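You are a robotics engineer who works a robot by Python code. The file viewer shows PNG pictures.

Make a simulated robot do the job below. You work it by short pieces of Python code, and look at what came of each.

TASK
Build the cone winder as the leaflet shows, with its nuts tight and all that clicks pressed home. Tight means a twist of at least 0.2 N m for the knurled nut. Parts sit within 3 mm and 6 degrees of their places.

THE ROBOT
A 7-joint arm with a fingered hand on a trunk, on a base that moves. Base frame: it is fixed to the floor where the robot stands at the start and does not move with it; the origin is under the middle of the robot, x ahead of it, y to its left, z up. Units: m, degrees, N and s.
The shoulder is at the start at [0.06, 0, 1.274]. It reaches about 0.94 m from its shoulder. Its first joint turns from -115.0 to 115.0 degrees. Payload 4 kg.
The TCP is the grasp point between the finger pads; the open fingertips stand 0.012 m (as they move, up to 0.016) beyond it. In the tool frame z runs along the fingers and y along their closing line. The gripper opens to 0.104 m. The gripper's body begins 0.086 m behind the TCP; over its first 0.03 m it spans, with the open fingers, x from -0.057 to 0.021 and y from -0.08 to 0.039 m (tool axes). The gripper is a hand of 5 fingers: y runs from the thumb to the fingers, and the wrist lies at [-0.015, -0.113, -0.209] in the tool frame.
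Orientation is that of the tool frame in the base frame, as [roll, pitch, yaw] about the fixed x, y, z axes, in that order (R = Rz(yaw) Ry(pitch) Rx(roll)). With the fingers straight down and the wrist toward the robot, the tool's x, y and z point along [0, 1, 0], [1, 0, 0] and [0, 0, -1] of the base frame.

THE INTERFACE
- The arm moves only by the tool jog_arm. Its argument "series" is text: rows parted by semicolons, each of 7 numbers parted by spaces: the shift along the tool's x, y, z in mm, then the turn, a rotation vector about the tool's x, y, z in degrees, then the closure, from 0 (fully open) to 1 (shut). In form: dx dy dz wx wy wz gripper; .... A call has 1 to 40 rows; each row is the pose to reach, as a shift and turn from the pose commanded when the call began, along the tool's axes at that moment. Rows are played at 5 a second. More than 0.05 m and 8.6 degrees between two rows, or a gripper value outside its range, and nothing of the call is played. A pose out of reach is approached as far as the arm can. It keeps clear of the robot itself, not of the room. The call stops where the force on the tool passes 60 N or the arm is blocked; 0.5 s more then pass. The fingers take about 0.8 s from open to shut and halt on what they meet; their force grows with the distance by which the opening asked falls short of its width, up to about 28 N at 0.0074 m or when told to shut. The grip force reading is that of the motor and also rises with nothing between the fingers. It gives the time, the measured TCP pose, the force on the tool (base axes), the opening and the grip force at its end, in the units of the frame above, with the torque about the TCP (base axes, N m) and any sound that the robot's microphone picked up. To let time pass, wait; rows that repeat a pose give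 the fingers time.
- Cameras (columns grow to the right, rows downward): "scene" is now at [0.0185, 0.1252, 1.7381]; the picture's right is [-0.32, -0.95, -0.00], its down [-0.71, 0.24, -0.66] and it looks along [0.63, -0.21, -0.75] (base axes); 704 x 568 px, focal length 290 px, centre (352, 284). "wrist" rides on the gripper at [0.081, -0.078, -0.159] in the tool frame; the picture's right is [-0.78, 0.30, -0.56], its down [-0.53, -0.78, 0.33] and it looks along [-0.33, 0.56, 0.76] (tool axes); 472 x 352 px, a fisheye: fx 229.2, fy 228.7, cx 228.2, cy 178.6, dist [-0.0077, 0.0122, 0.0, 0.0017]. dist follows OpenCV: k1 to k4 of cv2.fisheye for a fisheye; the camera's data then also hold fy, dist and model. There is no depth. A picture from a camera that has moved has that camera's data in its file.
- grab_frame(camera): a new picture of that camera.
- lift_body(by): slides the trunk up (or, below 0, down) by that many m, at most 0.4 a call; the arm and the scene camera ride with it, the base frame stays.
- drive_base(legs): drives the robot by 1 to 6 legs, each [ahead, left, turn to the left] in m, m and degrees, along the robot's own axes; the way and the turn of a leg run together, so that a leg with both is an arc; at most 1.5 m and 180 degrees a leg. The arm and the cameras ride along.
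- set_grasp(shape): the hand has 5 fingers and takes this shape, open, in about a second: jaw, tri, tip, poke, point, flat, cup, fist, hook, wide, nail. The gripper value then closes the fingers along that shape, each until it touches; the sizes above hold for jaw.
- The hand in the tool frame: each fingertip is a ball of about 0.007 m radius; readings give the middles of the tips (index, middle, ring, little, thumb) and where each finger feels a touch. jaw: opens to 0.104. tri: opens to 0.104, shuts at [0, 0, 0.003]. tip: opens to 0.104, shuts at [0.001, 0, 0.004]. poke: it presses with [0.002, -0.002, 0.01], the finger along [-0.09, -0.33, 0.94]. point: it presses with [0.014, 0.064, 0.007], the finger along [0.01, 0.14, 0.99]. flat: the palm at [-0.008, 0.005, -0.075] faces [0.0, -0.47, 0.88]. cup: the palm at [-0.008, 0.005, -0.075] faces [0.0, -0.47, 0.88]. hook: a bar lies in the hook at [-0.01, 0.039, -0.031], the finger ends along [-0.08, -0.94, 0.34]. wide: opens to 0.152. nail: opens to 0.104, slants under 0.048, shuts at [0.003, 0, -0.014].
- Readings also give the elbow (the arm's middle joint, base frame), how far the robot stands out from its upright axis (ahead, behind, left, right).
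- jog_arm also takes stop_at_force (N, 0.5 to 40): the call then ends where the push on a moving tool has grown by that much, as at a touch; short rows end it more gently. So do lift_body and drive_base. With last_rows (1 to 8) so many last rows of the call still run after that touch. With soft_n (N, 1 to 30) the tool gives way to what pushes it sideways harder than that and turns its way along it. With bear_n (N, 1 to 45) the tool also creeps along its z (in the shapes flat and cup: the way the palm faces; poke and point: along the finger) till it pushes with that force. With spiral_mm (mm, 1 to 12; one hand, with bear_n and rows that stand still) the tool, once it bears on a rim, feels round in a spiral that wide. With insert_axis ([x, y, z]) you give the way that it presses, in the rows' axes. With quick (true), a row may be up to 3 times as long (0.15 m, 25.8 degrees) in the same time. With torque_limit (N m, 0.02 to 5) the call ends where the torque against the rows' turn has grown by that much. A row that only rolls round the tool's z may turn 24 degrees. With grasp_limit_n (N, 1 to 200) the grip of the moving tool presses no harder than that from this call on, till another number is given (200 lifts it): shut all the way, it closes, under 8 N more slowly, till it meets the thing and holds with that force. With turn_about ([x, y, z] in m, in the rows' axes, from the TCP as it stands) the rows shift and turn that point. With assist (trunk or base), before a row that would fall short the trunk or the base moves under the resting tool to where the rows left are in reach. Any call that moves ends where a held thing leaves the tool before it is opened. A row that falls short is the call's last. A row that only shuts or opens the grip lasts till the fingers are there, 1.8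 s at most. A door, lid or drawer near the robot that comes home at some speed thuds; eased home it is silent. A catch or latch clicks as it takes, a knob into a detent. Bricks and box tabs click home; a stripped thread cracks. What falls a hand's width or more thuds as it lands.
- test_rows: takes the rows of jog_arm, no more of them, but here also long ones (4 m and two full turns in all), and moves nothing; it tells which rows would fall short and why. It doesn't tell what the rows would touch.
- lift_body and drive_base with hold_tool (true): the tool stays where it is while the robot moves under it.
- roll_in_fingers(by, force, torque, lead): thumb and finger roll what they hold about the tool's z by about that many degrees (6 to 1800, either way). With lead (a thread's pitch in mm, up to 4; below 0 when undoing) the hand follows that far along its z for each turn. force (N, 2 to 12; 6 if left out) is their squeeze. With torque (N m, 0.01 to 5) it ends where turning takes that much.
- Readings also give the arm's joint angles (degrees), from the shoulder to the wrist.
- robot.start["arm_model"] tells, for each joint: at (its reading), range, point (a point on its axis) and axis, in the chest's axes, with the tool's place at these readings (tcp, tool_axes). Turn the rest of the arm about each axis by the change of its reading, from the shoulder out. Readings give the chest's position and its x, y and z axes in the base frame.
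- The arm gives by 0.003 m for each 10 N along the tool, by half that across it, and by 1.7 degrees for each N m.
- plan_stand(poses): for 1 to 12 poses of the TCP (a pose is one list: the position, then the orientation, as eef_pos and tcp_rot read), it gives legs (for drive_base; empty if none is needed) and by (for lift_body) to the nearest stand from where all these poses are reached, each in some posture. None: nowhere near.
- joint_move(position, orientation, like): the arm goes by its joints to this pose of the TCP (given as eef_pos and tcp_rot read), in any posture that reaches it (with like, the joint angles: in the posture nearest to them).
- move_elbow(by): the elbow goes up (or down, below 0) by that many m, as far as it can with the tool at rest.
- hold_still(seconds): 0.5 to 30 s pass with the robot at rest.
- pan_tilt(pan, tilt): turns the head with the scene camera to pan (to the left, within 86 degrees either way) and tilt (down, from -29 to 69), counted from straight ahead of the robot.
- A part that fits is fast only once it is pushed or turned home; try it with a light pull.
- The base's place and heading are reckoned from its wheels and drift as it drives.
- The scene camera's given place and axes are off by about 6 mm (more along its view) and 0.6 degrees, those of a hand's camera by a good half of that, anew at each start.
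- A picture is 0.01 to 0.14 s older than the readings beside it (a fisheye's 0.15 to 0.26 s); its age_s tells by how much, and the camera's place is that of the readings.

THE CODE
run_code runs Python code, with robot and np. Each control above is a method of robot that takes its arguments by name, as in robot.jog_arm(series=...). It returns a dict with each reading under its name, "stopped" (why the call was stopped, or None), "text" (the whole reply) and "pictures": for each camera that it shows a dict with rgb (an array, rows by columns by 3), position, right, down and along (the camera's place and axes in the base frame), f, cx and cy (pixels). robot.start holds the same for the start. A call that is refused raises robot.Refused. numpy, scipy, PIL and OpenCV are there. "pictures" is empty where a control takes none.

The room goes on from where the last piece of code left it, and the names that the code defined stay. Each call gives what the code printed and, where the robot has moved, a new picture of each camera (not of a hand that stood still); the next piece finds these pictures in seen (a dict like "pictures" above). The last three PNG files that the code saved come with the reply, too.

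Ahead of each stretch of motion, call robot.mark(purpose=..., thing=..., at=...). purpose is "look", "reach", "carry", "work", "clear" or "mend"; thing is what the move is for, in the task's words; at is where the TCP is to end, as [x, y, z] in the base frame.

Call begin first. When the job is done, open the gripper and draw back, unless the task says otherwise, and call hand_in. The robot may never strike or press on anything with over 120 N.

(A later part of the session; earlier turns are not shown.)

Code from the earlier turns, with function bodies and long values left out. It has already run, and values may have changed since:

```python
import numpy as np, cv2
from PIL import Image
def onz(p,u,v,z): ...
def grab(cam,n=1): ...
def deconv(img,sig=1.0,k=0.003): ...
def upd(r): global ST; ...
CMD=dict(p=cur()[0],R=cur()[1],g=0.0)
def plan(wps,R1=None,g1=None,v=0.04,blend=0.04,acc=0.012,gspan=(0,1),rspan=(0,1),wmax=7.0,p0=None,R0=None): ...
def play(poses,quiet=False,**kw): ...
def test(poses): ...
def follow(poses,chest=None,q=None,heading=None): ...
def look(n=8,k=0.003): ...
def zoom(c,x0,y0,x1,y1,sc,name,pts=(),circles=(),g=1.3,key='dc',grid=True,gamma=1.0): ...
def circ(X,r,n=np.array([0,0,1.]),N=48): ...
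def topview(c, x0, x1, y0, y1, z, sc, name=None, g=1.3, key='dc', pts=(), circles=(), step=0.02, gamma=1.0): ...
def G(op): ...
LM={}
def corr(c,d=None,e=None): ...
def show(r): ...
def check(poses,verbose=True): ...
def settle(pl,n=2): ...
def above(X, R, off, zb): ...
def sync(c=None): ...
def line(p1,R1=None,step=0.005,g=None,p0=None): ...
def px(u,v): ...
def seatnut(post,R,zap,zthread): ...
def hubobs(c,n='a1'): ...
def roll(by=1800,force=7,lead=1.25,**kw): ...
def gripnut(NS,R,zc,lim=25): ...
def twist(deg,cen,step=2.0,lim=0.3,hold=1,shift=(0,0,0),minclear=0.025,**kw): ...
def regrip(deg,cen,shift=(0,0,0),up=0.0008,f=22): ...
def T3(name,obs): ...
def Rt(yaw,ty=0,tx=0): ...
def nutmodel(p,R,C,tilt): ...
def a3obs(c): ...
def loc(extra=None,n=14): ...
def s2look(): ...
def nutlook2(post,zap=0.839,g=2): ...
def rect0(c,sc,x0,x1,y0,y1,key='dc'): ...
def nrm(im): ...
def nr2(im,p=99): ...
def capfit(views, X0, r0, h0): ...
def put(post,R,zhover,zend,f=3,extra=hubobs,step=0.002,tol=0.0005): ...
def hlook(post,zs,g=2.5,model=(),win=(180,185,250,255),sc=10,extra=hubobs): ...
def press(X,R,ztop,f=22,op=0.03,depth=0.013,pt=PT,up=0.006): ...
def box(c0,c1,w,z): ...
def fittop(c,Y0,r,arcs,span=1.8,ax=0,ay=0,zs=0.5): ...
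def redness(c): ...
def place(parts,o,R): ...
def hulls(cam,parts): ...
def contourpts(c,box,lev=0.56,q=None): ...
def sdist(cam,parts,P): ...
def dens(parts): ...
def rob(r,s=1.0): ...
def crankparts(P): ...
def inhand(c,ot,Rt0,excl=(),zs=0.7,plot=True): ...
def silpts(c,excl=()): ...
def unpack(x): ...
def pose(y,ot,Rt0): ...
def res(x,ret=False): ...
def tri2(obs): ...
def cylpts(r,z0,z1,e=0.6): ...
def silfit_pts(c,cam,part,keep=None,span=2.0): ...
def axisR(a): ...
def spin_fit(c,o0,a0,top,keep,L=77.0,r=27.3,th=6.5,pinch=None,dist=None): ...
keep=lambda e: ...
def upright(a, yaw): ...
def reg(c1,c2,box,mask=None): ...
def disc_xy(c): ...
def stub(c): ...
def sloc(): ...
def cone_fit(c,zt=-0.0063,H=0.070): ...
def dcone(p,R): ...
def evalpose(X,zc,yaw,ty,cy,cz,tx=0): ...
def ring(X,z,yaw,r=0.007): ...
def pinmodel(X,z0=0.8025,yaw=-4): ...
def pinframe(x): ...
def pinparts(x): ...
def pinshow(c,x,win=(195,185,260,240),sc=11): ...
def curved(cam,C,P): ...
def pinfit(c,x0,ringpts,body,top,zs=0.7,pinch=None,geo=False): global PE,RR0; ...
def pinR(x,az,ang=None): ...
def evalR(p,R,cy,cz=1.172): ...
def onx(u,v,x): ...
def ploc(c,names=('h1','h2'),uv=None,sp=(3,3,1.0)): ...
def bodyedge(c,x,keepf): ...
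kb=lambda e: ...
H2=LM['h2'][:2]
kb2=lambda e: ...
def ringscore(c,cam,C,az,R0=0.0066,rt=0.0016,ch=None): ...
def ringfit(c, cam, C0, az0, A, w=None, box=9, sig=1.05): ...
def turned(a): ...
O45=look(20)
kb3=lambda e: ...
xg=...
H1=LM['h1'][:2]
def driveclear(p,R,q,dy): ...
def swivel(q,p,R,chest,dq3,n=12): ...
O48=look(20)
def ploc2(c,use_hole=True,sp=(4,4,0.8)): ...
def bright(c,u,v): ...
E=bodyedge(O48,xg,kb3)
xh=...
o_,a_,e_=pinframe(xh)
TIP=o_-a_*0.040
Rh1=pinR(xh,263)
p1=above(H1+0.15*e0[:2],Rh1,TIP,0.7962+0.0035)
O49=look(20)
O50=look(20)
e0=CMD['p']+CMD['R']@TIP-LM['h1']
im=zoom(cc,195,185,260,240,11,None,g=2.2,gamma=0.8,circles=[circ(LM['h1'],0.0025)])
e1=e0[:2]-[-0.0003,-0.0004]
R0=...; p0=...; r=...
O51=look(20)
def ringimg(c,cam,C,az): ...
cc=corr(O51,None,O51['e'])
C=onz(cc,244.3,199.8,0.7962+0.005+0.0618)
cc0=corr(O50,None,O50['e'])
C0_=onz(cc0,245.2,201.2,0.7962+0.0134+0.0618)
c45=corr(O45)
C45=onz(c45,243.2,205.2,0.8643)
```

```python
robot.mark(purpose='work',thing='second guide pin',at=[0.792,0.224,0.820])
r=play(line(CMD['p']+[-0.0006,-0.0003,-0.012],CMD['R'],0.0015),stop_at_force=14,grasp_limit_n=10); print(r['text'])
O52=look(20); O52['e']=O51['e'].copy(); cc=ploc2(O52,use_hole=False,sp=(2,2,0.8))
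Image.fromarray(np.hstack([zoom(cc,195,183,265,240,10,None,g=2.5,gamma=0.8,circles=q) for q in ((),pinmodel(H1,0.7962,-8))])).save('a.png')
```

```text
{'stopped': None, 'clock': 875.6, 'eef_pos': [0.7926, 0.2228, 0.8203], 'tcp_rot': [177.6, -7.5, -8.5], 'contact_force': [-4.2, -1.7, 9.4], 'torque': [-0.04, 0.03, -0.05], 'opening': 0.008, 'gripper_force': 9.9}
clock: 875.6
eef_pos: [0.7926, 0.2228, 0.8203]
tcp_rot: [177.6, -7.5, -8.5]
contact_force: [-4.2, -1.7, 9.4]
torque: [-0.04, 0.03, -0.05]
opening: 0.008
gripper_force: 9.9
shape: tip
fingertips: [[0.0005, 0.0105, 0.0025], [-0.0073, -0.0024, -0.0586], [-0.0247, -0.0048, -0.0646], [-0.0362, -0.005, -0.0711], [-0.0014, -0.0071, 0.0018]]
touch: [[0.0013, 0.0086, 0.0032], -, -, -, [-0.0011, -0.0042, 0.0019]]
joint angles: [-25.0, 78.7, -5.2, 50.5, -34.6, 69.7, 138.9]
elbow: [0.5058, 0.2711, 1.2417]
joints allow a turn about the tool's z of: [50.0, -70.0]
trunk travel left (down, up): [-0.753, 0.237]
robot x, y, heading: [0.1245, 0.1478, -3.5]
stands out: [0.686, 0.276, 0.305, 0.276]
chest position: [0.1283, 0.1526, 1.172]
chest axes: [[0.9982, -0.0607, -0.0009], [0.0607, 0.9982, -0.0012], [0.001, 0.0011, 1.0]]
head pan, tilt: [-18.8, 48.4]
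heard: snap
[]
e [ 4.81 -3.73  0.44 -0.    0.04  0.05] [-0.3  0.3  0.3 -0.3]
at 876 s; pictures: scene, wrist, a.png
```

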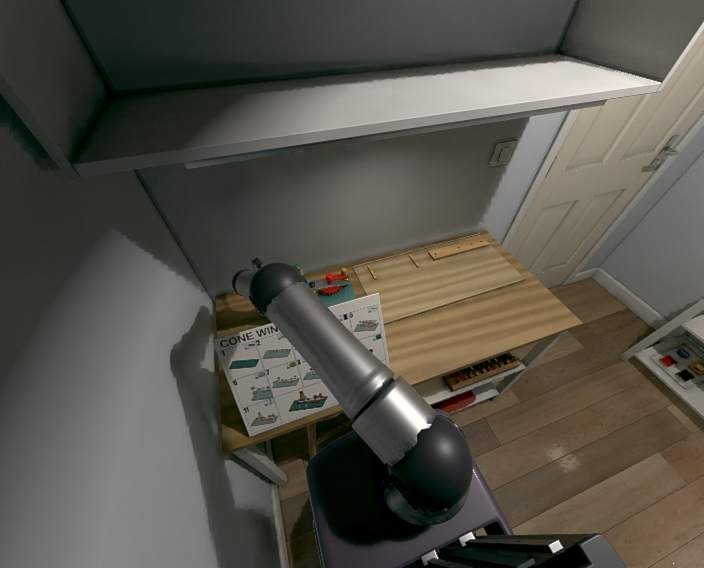

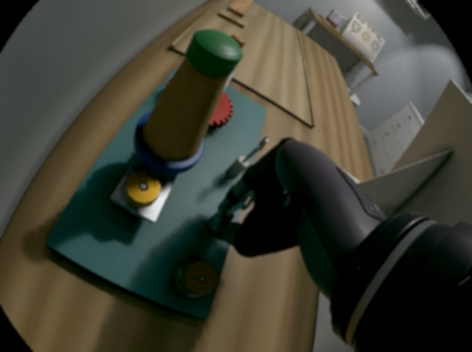

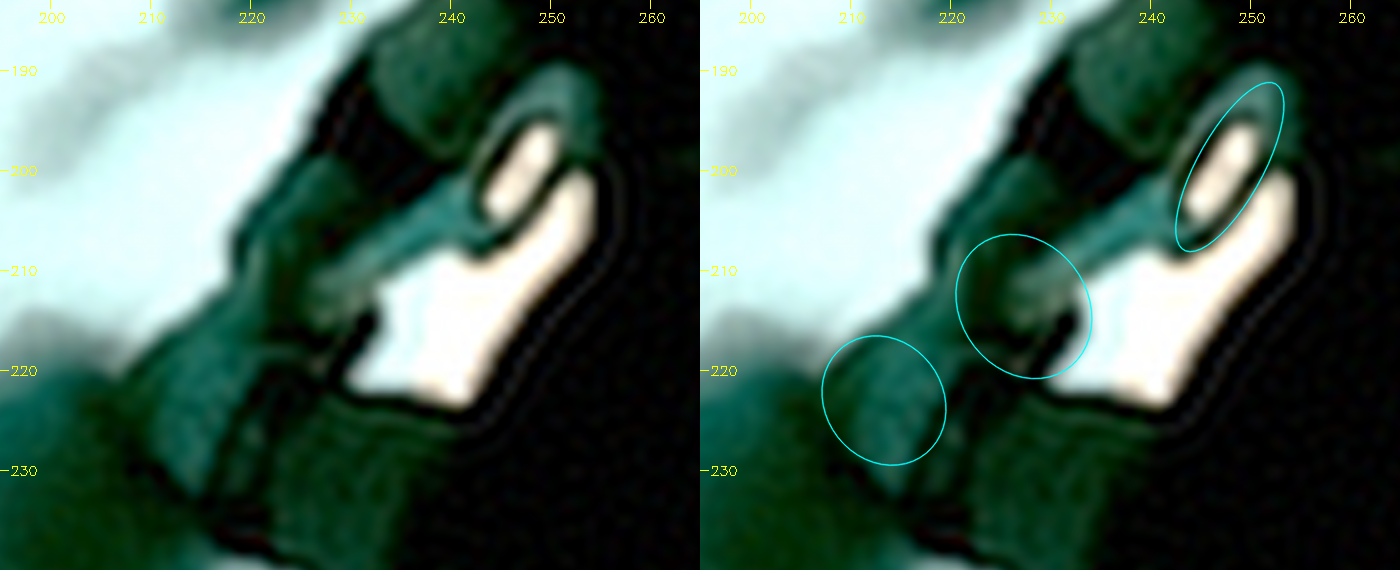

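```python
robot.mark(purpose='clear',thing='second guide pin',at=[0.785,0.222,0.96])
p0=CMD['p'].copy(); R0=CMD['R'].copy()
pl=[(p0+[-0.001,0,0.002],R0,G(0.018)),(p0+[-0.002,-0.001,0.005],R0,G(0.028)),(p0+[-0.002,-0.001,0.009],R0,G(0.030))]+[(p0+[-0.002,-0.001,z],R0,G(0.030)) for z in (0.018,0.034,0.054,0.076)]+[(p0+[-0.004,-0.001,0.10],R0,G(0.04)),(p0+[-0.007,-0.001,0.122],R0,G(0.055)),(p0+[-0.008,-0.001,0.135],R0,G(0.065))]
check(pl); r=play(settle(pl,2)); show(r)
O53=look(24); O53['e']=O52['e'].copy(); cc=corr(O53,None,O53['e'])
zoom(cc,60,110,260,320,6,'a.png',g=1.7,gamma=0.7)
Image.fromarray(np.hstack([zoom(cc,165,175,225,255,11,None,g=1.8,gamma=0.8,circles=q) for q in ((),pinmodel(H1,0.7962,-8)+pinmodel(H2,0.7962,-8))])).save('b.png')
```

```text
rows 10 leaflet clear 0.045 ik err 0.0001 q [-25.  62.  -5.  59. -34.  76. 133.]
{'stopped': None, 'clock': 878.2, 'eef_pos': [0.7826, 0.2208, 0.9509], 'tcp_rot': [177.7, -7.4, -8.3], 'contact_force': [-0.1, -0.3, -0.3], 'torque': [-0.01, -0.01, 0.01], 'opening': 0.0625, 'gripper_force': 0.1}
mean force: [-0.03, 0.23, -0.02]
fingertips: [[-0.0001, 0.0387, 0.0043], [-0.0092, -0.0031, -0.0477], [-0.0248, -0.0069, -0.0552], [-0.0359, -0.0079, -0.0631], [-0.0002, -0.0397, 0.0021]]
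joint angles: [-25.5, 61.8, -5.3, 60.4, -34.1, 75.0, 134.2]
at 878 s; pictures: scene, wrist, a.png, b.png
```

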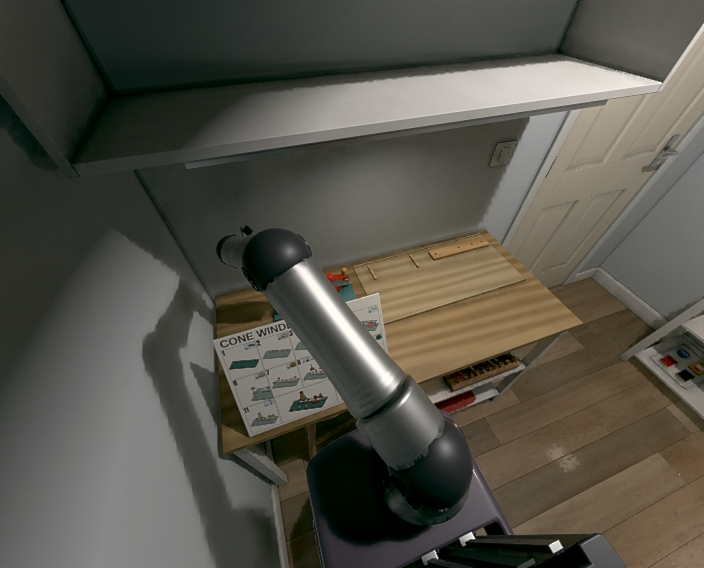

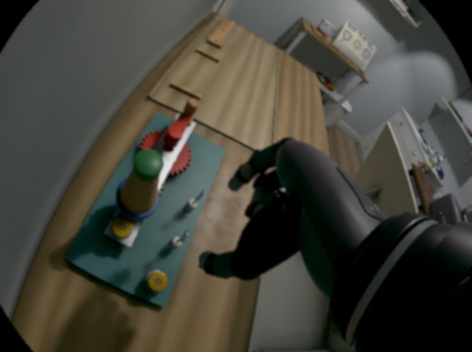

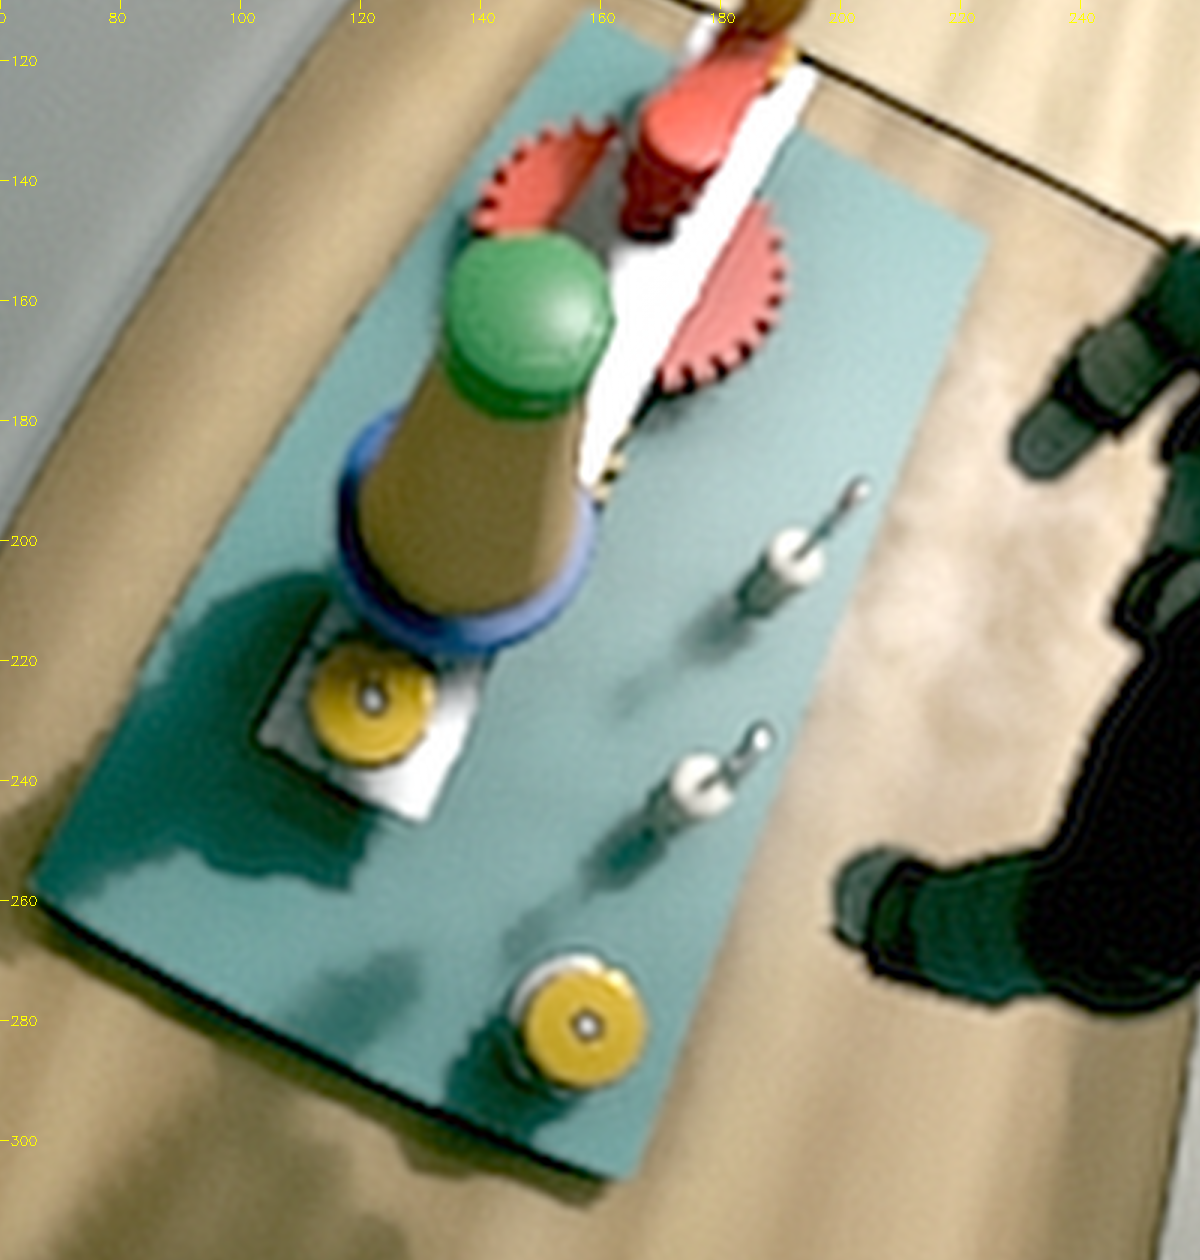

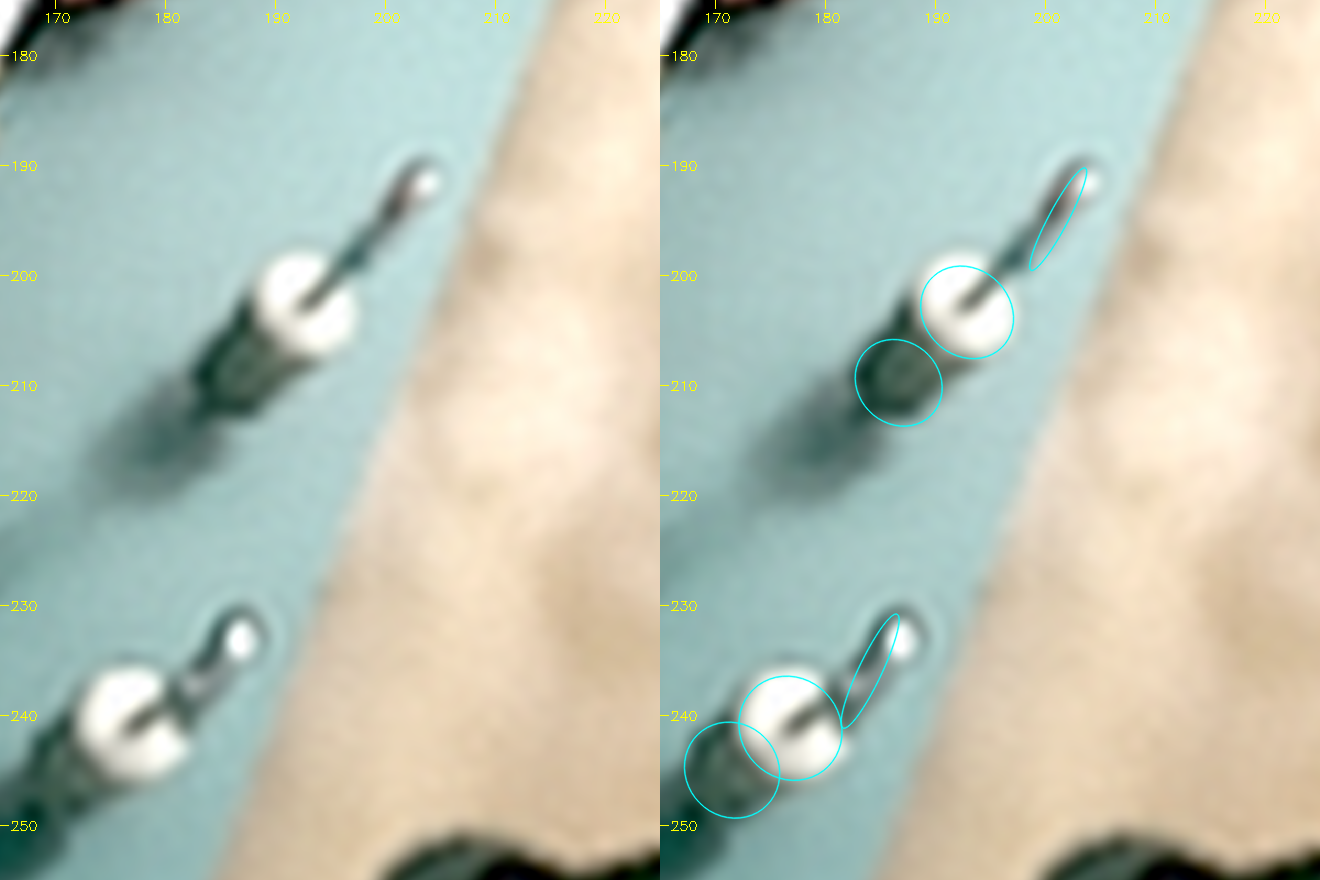

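```python
cc=corr(O53,None,O53['e'])
ims=[]
for X,(u0,v0) in ((H2,(200.8,194.8)),(H1,(184.8,235.6))):
    C=onz(cc,u0,v0,0.858); ims.append(np.hstack([zoom(cc,u0-9,v0-9,u0+9,v0+9,19,None,g=1.5,gamma=0.9,grid=False,circles=[ringscore(0,cc,C,az)] if az else ())[:340,:340] for az in (0,70,76,82)]))
Image.fromarray(np.vstack(ims)).save('a.png')
A_=onz(cc,224.5,149.3,0.7962); B__=onz(cc,165.5,306.3,0.7962); print('front edge az',np.degrees(np.arctan2(*(B__-A_)[1::-1])),A_,B__)
topview(cc,0.73,0.95,-0.03,0.32,0.7962,4,'b.png',g=1.6,gamma=0.8)
```

```text
front edge az 82.6158620297704 [0.7461 0.0101 0.7962] [0.7845 0.3067 0.7962]
at 878 s; pictures: a.png, b.png
```

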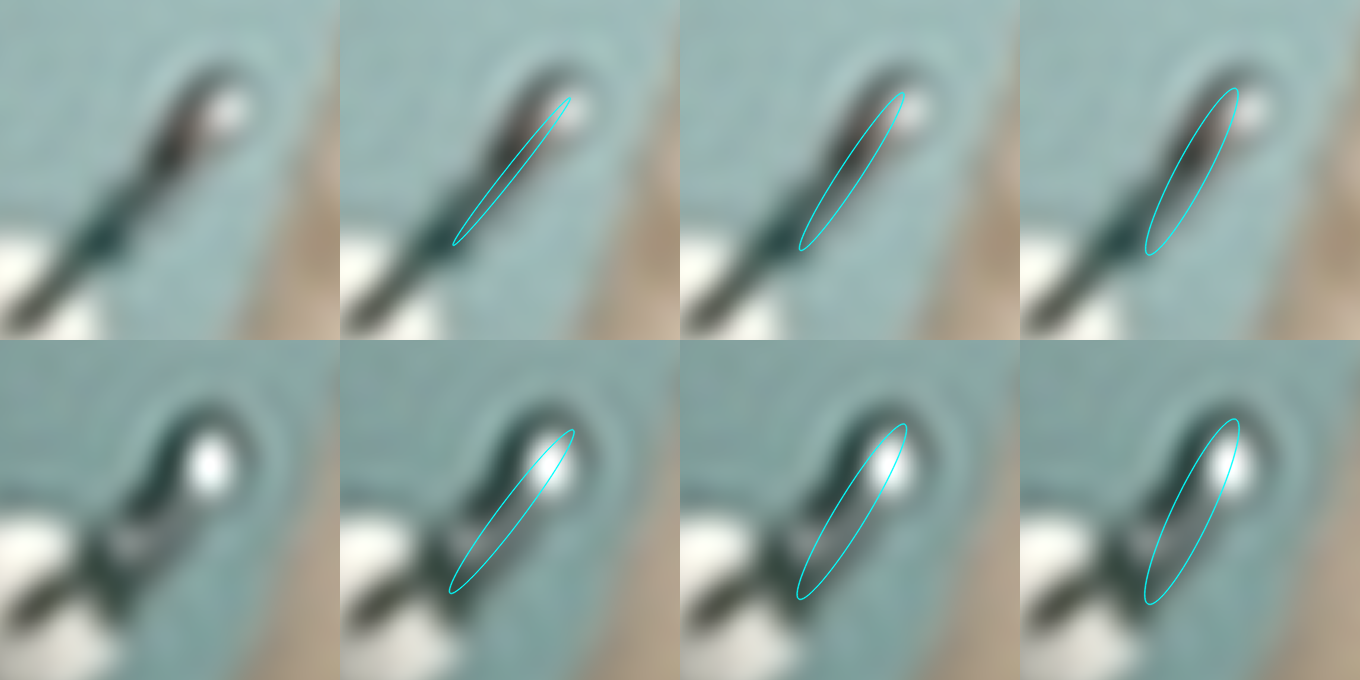

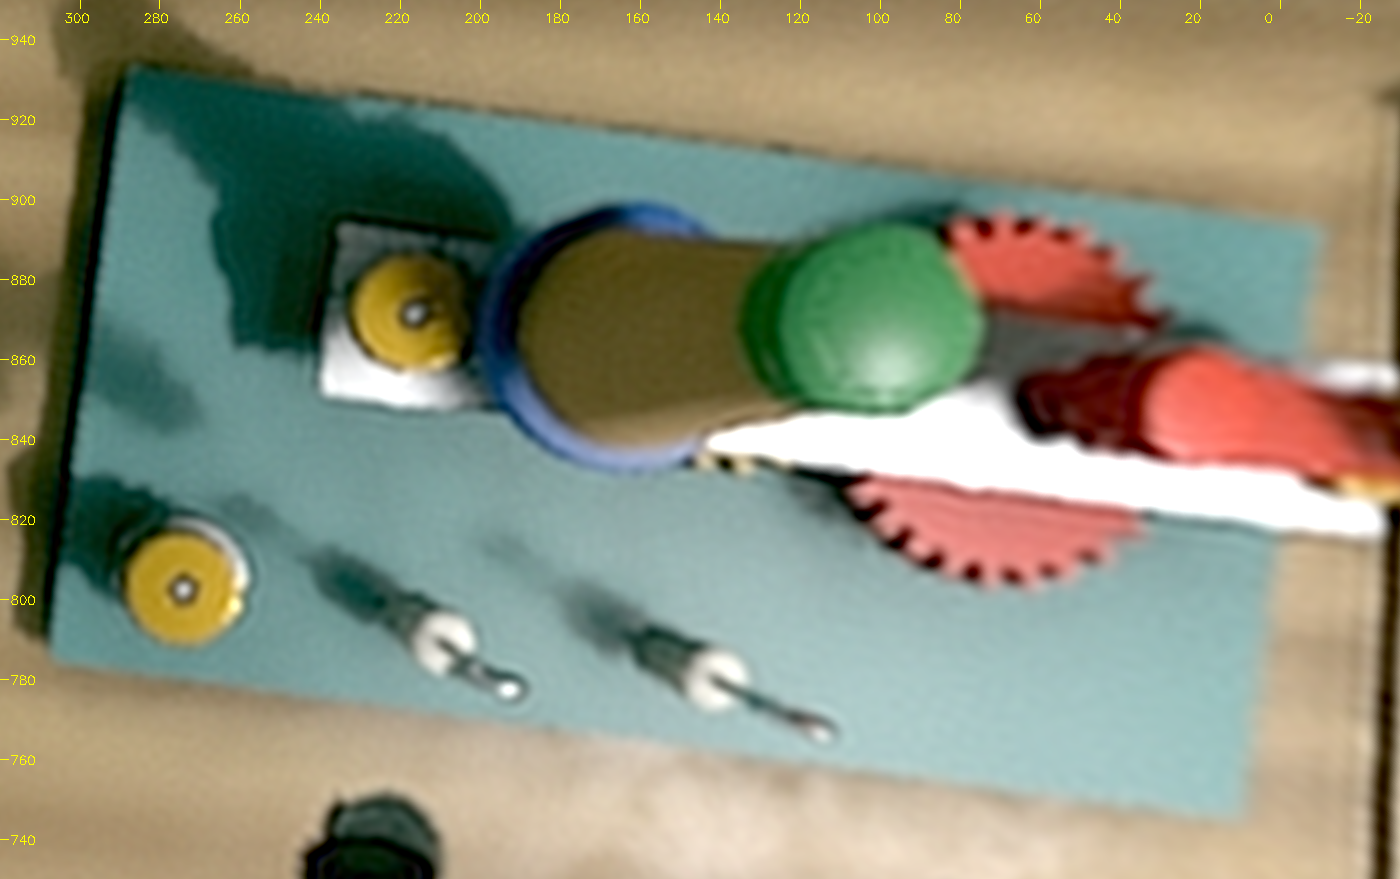

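```python
sync(O53)
robot.mark(purpose='clear',thing='cone winder',at=[0.74,-0.06,1.02])
Rf=Rt(-70,0)
pl=plan([[0.775,0.19,1.01],[0.74,-0.06,1.02]],Rf,0.0,v=0.04,blend=0.04,acc=0.012,rspan=(0.15,1)); d,e=check(pl); o=follow(pl)
print(min(dcone(p,R) for p,R,g in pl),np.array(o[-1][2]).round(2)); t=test(pl); print(t); assert d>0.04 and 'every row' in t
r=play(settle(pl,2)); show(r)
r=upd(robot.hold_still(seconds=1.0))
S=grab('scene',16); S['dc']=deconv(S['avg'],0.55,0.03); zoom(S,255,240,385,335,10,'a.png',g=1.4,gamma=0.8)
O54=look(16); zoom(corr(O54),20,200,250,352,6,'b.png',g=1.7,gamma=0.7)
```

```text
rows 11 leaflet clear 0.087 ik err 0.0001 q [  5.  41.  -5.  86. -44.  41.  89.]
0.06556366296075145 [[0.19 0.15 1.07]
 [0.19 0.15 1.17]
 [0.26 0.14 1.25]
 [0.42 0.11 1.44]
 [0.5  0.09 1.37]
 [0.69 0.04 1.23]
 [0.7  0.   1.17]]
every row is in reach
fingertips at the last pose, as now bent (base frame): [[0.753, -0.097, 1.018], [0.73, -0.06, 1.069], [0.714, -0.062, 1.077], [0.703, -0.065, 1.083], [0.726, -0.023, 1.019]]
{'stopped': None, 'clock': 880.8, 'eef_pos': [0.7394, -0.061, 1.0204], 'tcp_rot': [-179.9, -0.3, 19.9], 'contact_force': [-0.4, 0.3, -0.4], 'torque': [0.01, 0.02, -0.01], 'opening': 0.1019, 'gripper_force': 0.1}
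mean force: [0.26, -0.38, -0.16]
fingertips: [[-0.0006, 0.0564, 0.003], [-0.0092, -0.0031, -0.0477], [-0.0248, -0.0069, -0.0552], [-0.0359, -0.0079, -0.0631], [0.0003, -0.0594, 0.0018]]
joint angles: [4.9, 40.5, -5.6, 85.9, -43.5, 41.0, 88.7]
at 882 s; pictures: scene, wrist, a.png, b.png
```

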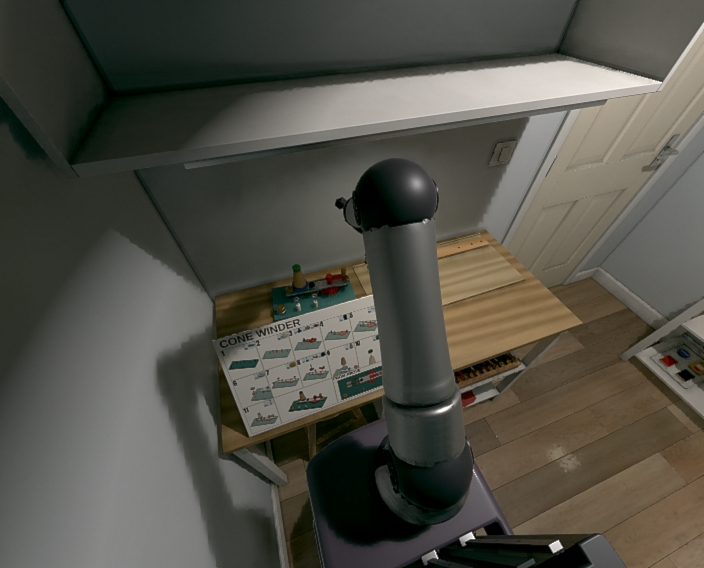

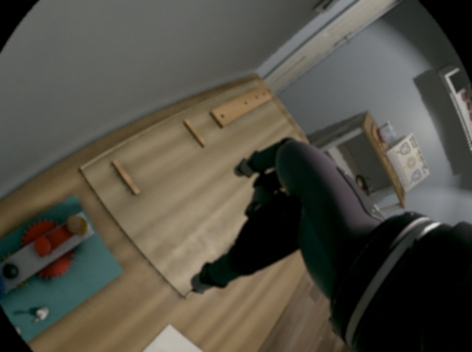

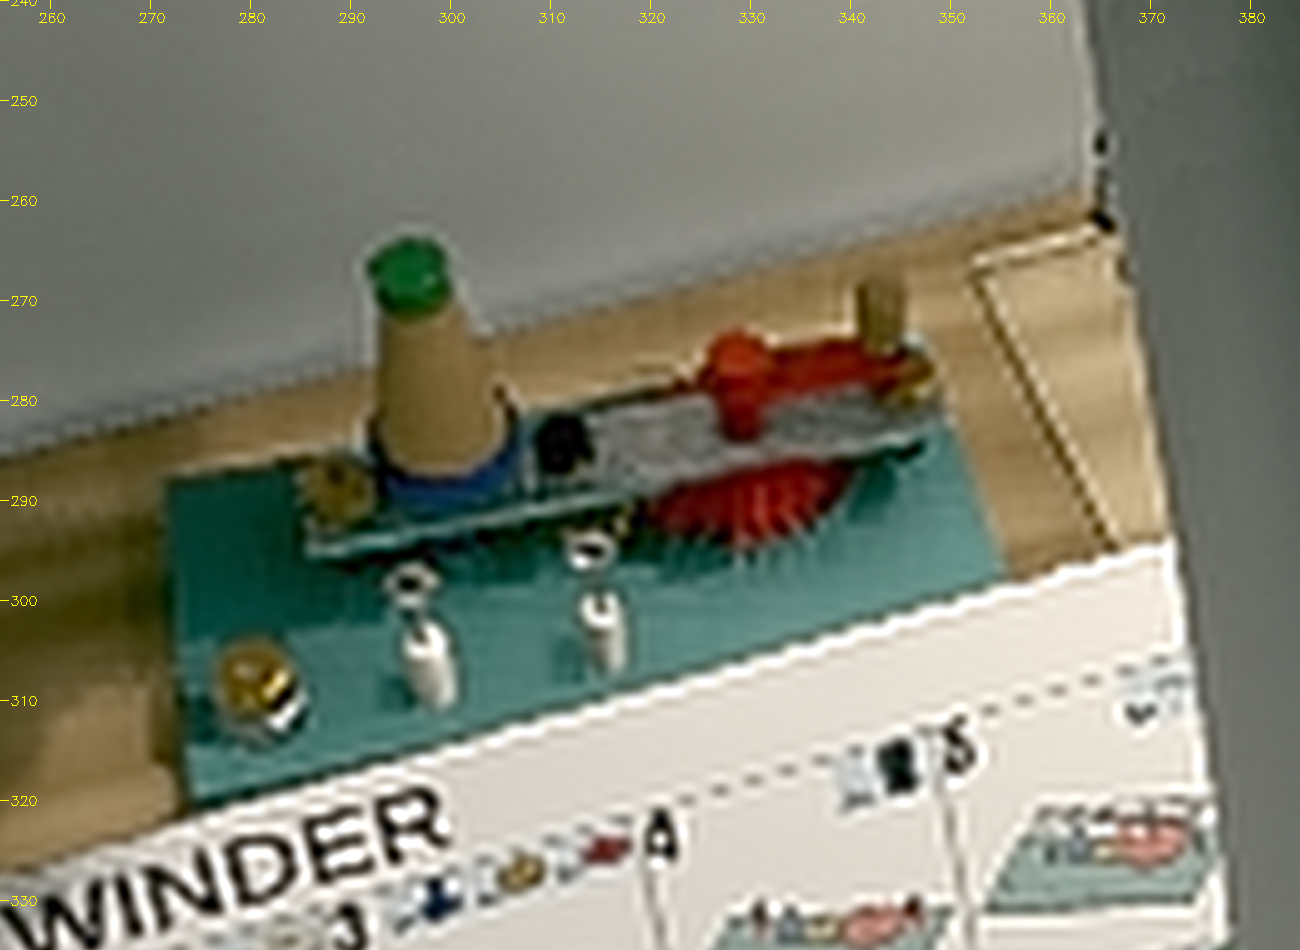

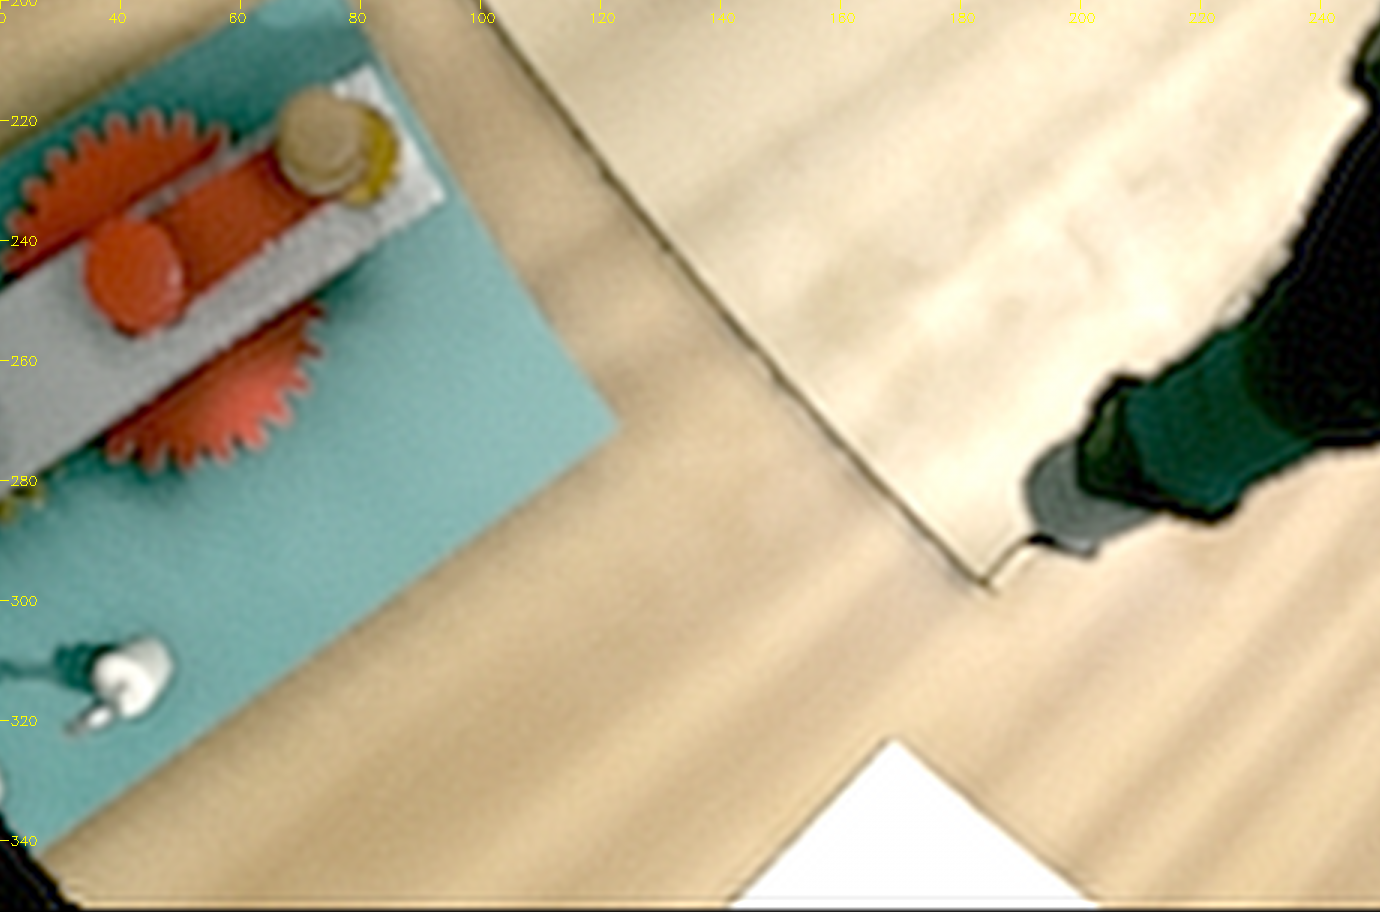

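Request:
hand_in()

```text
Handed in.
```

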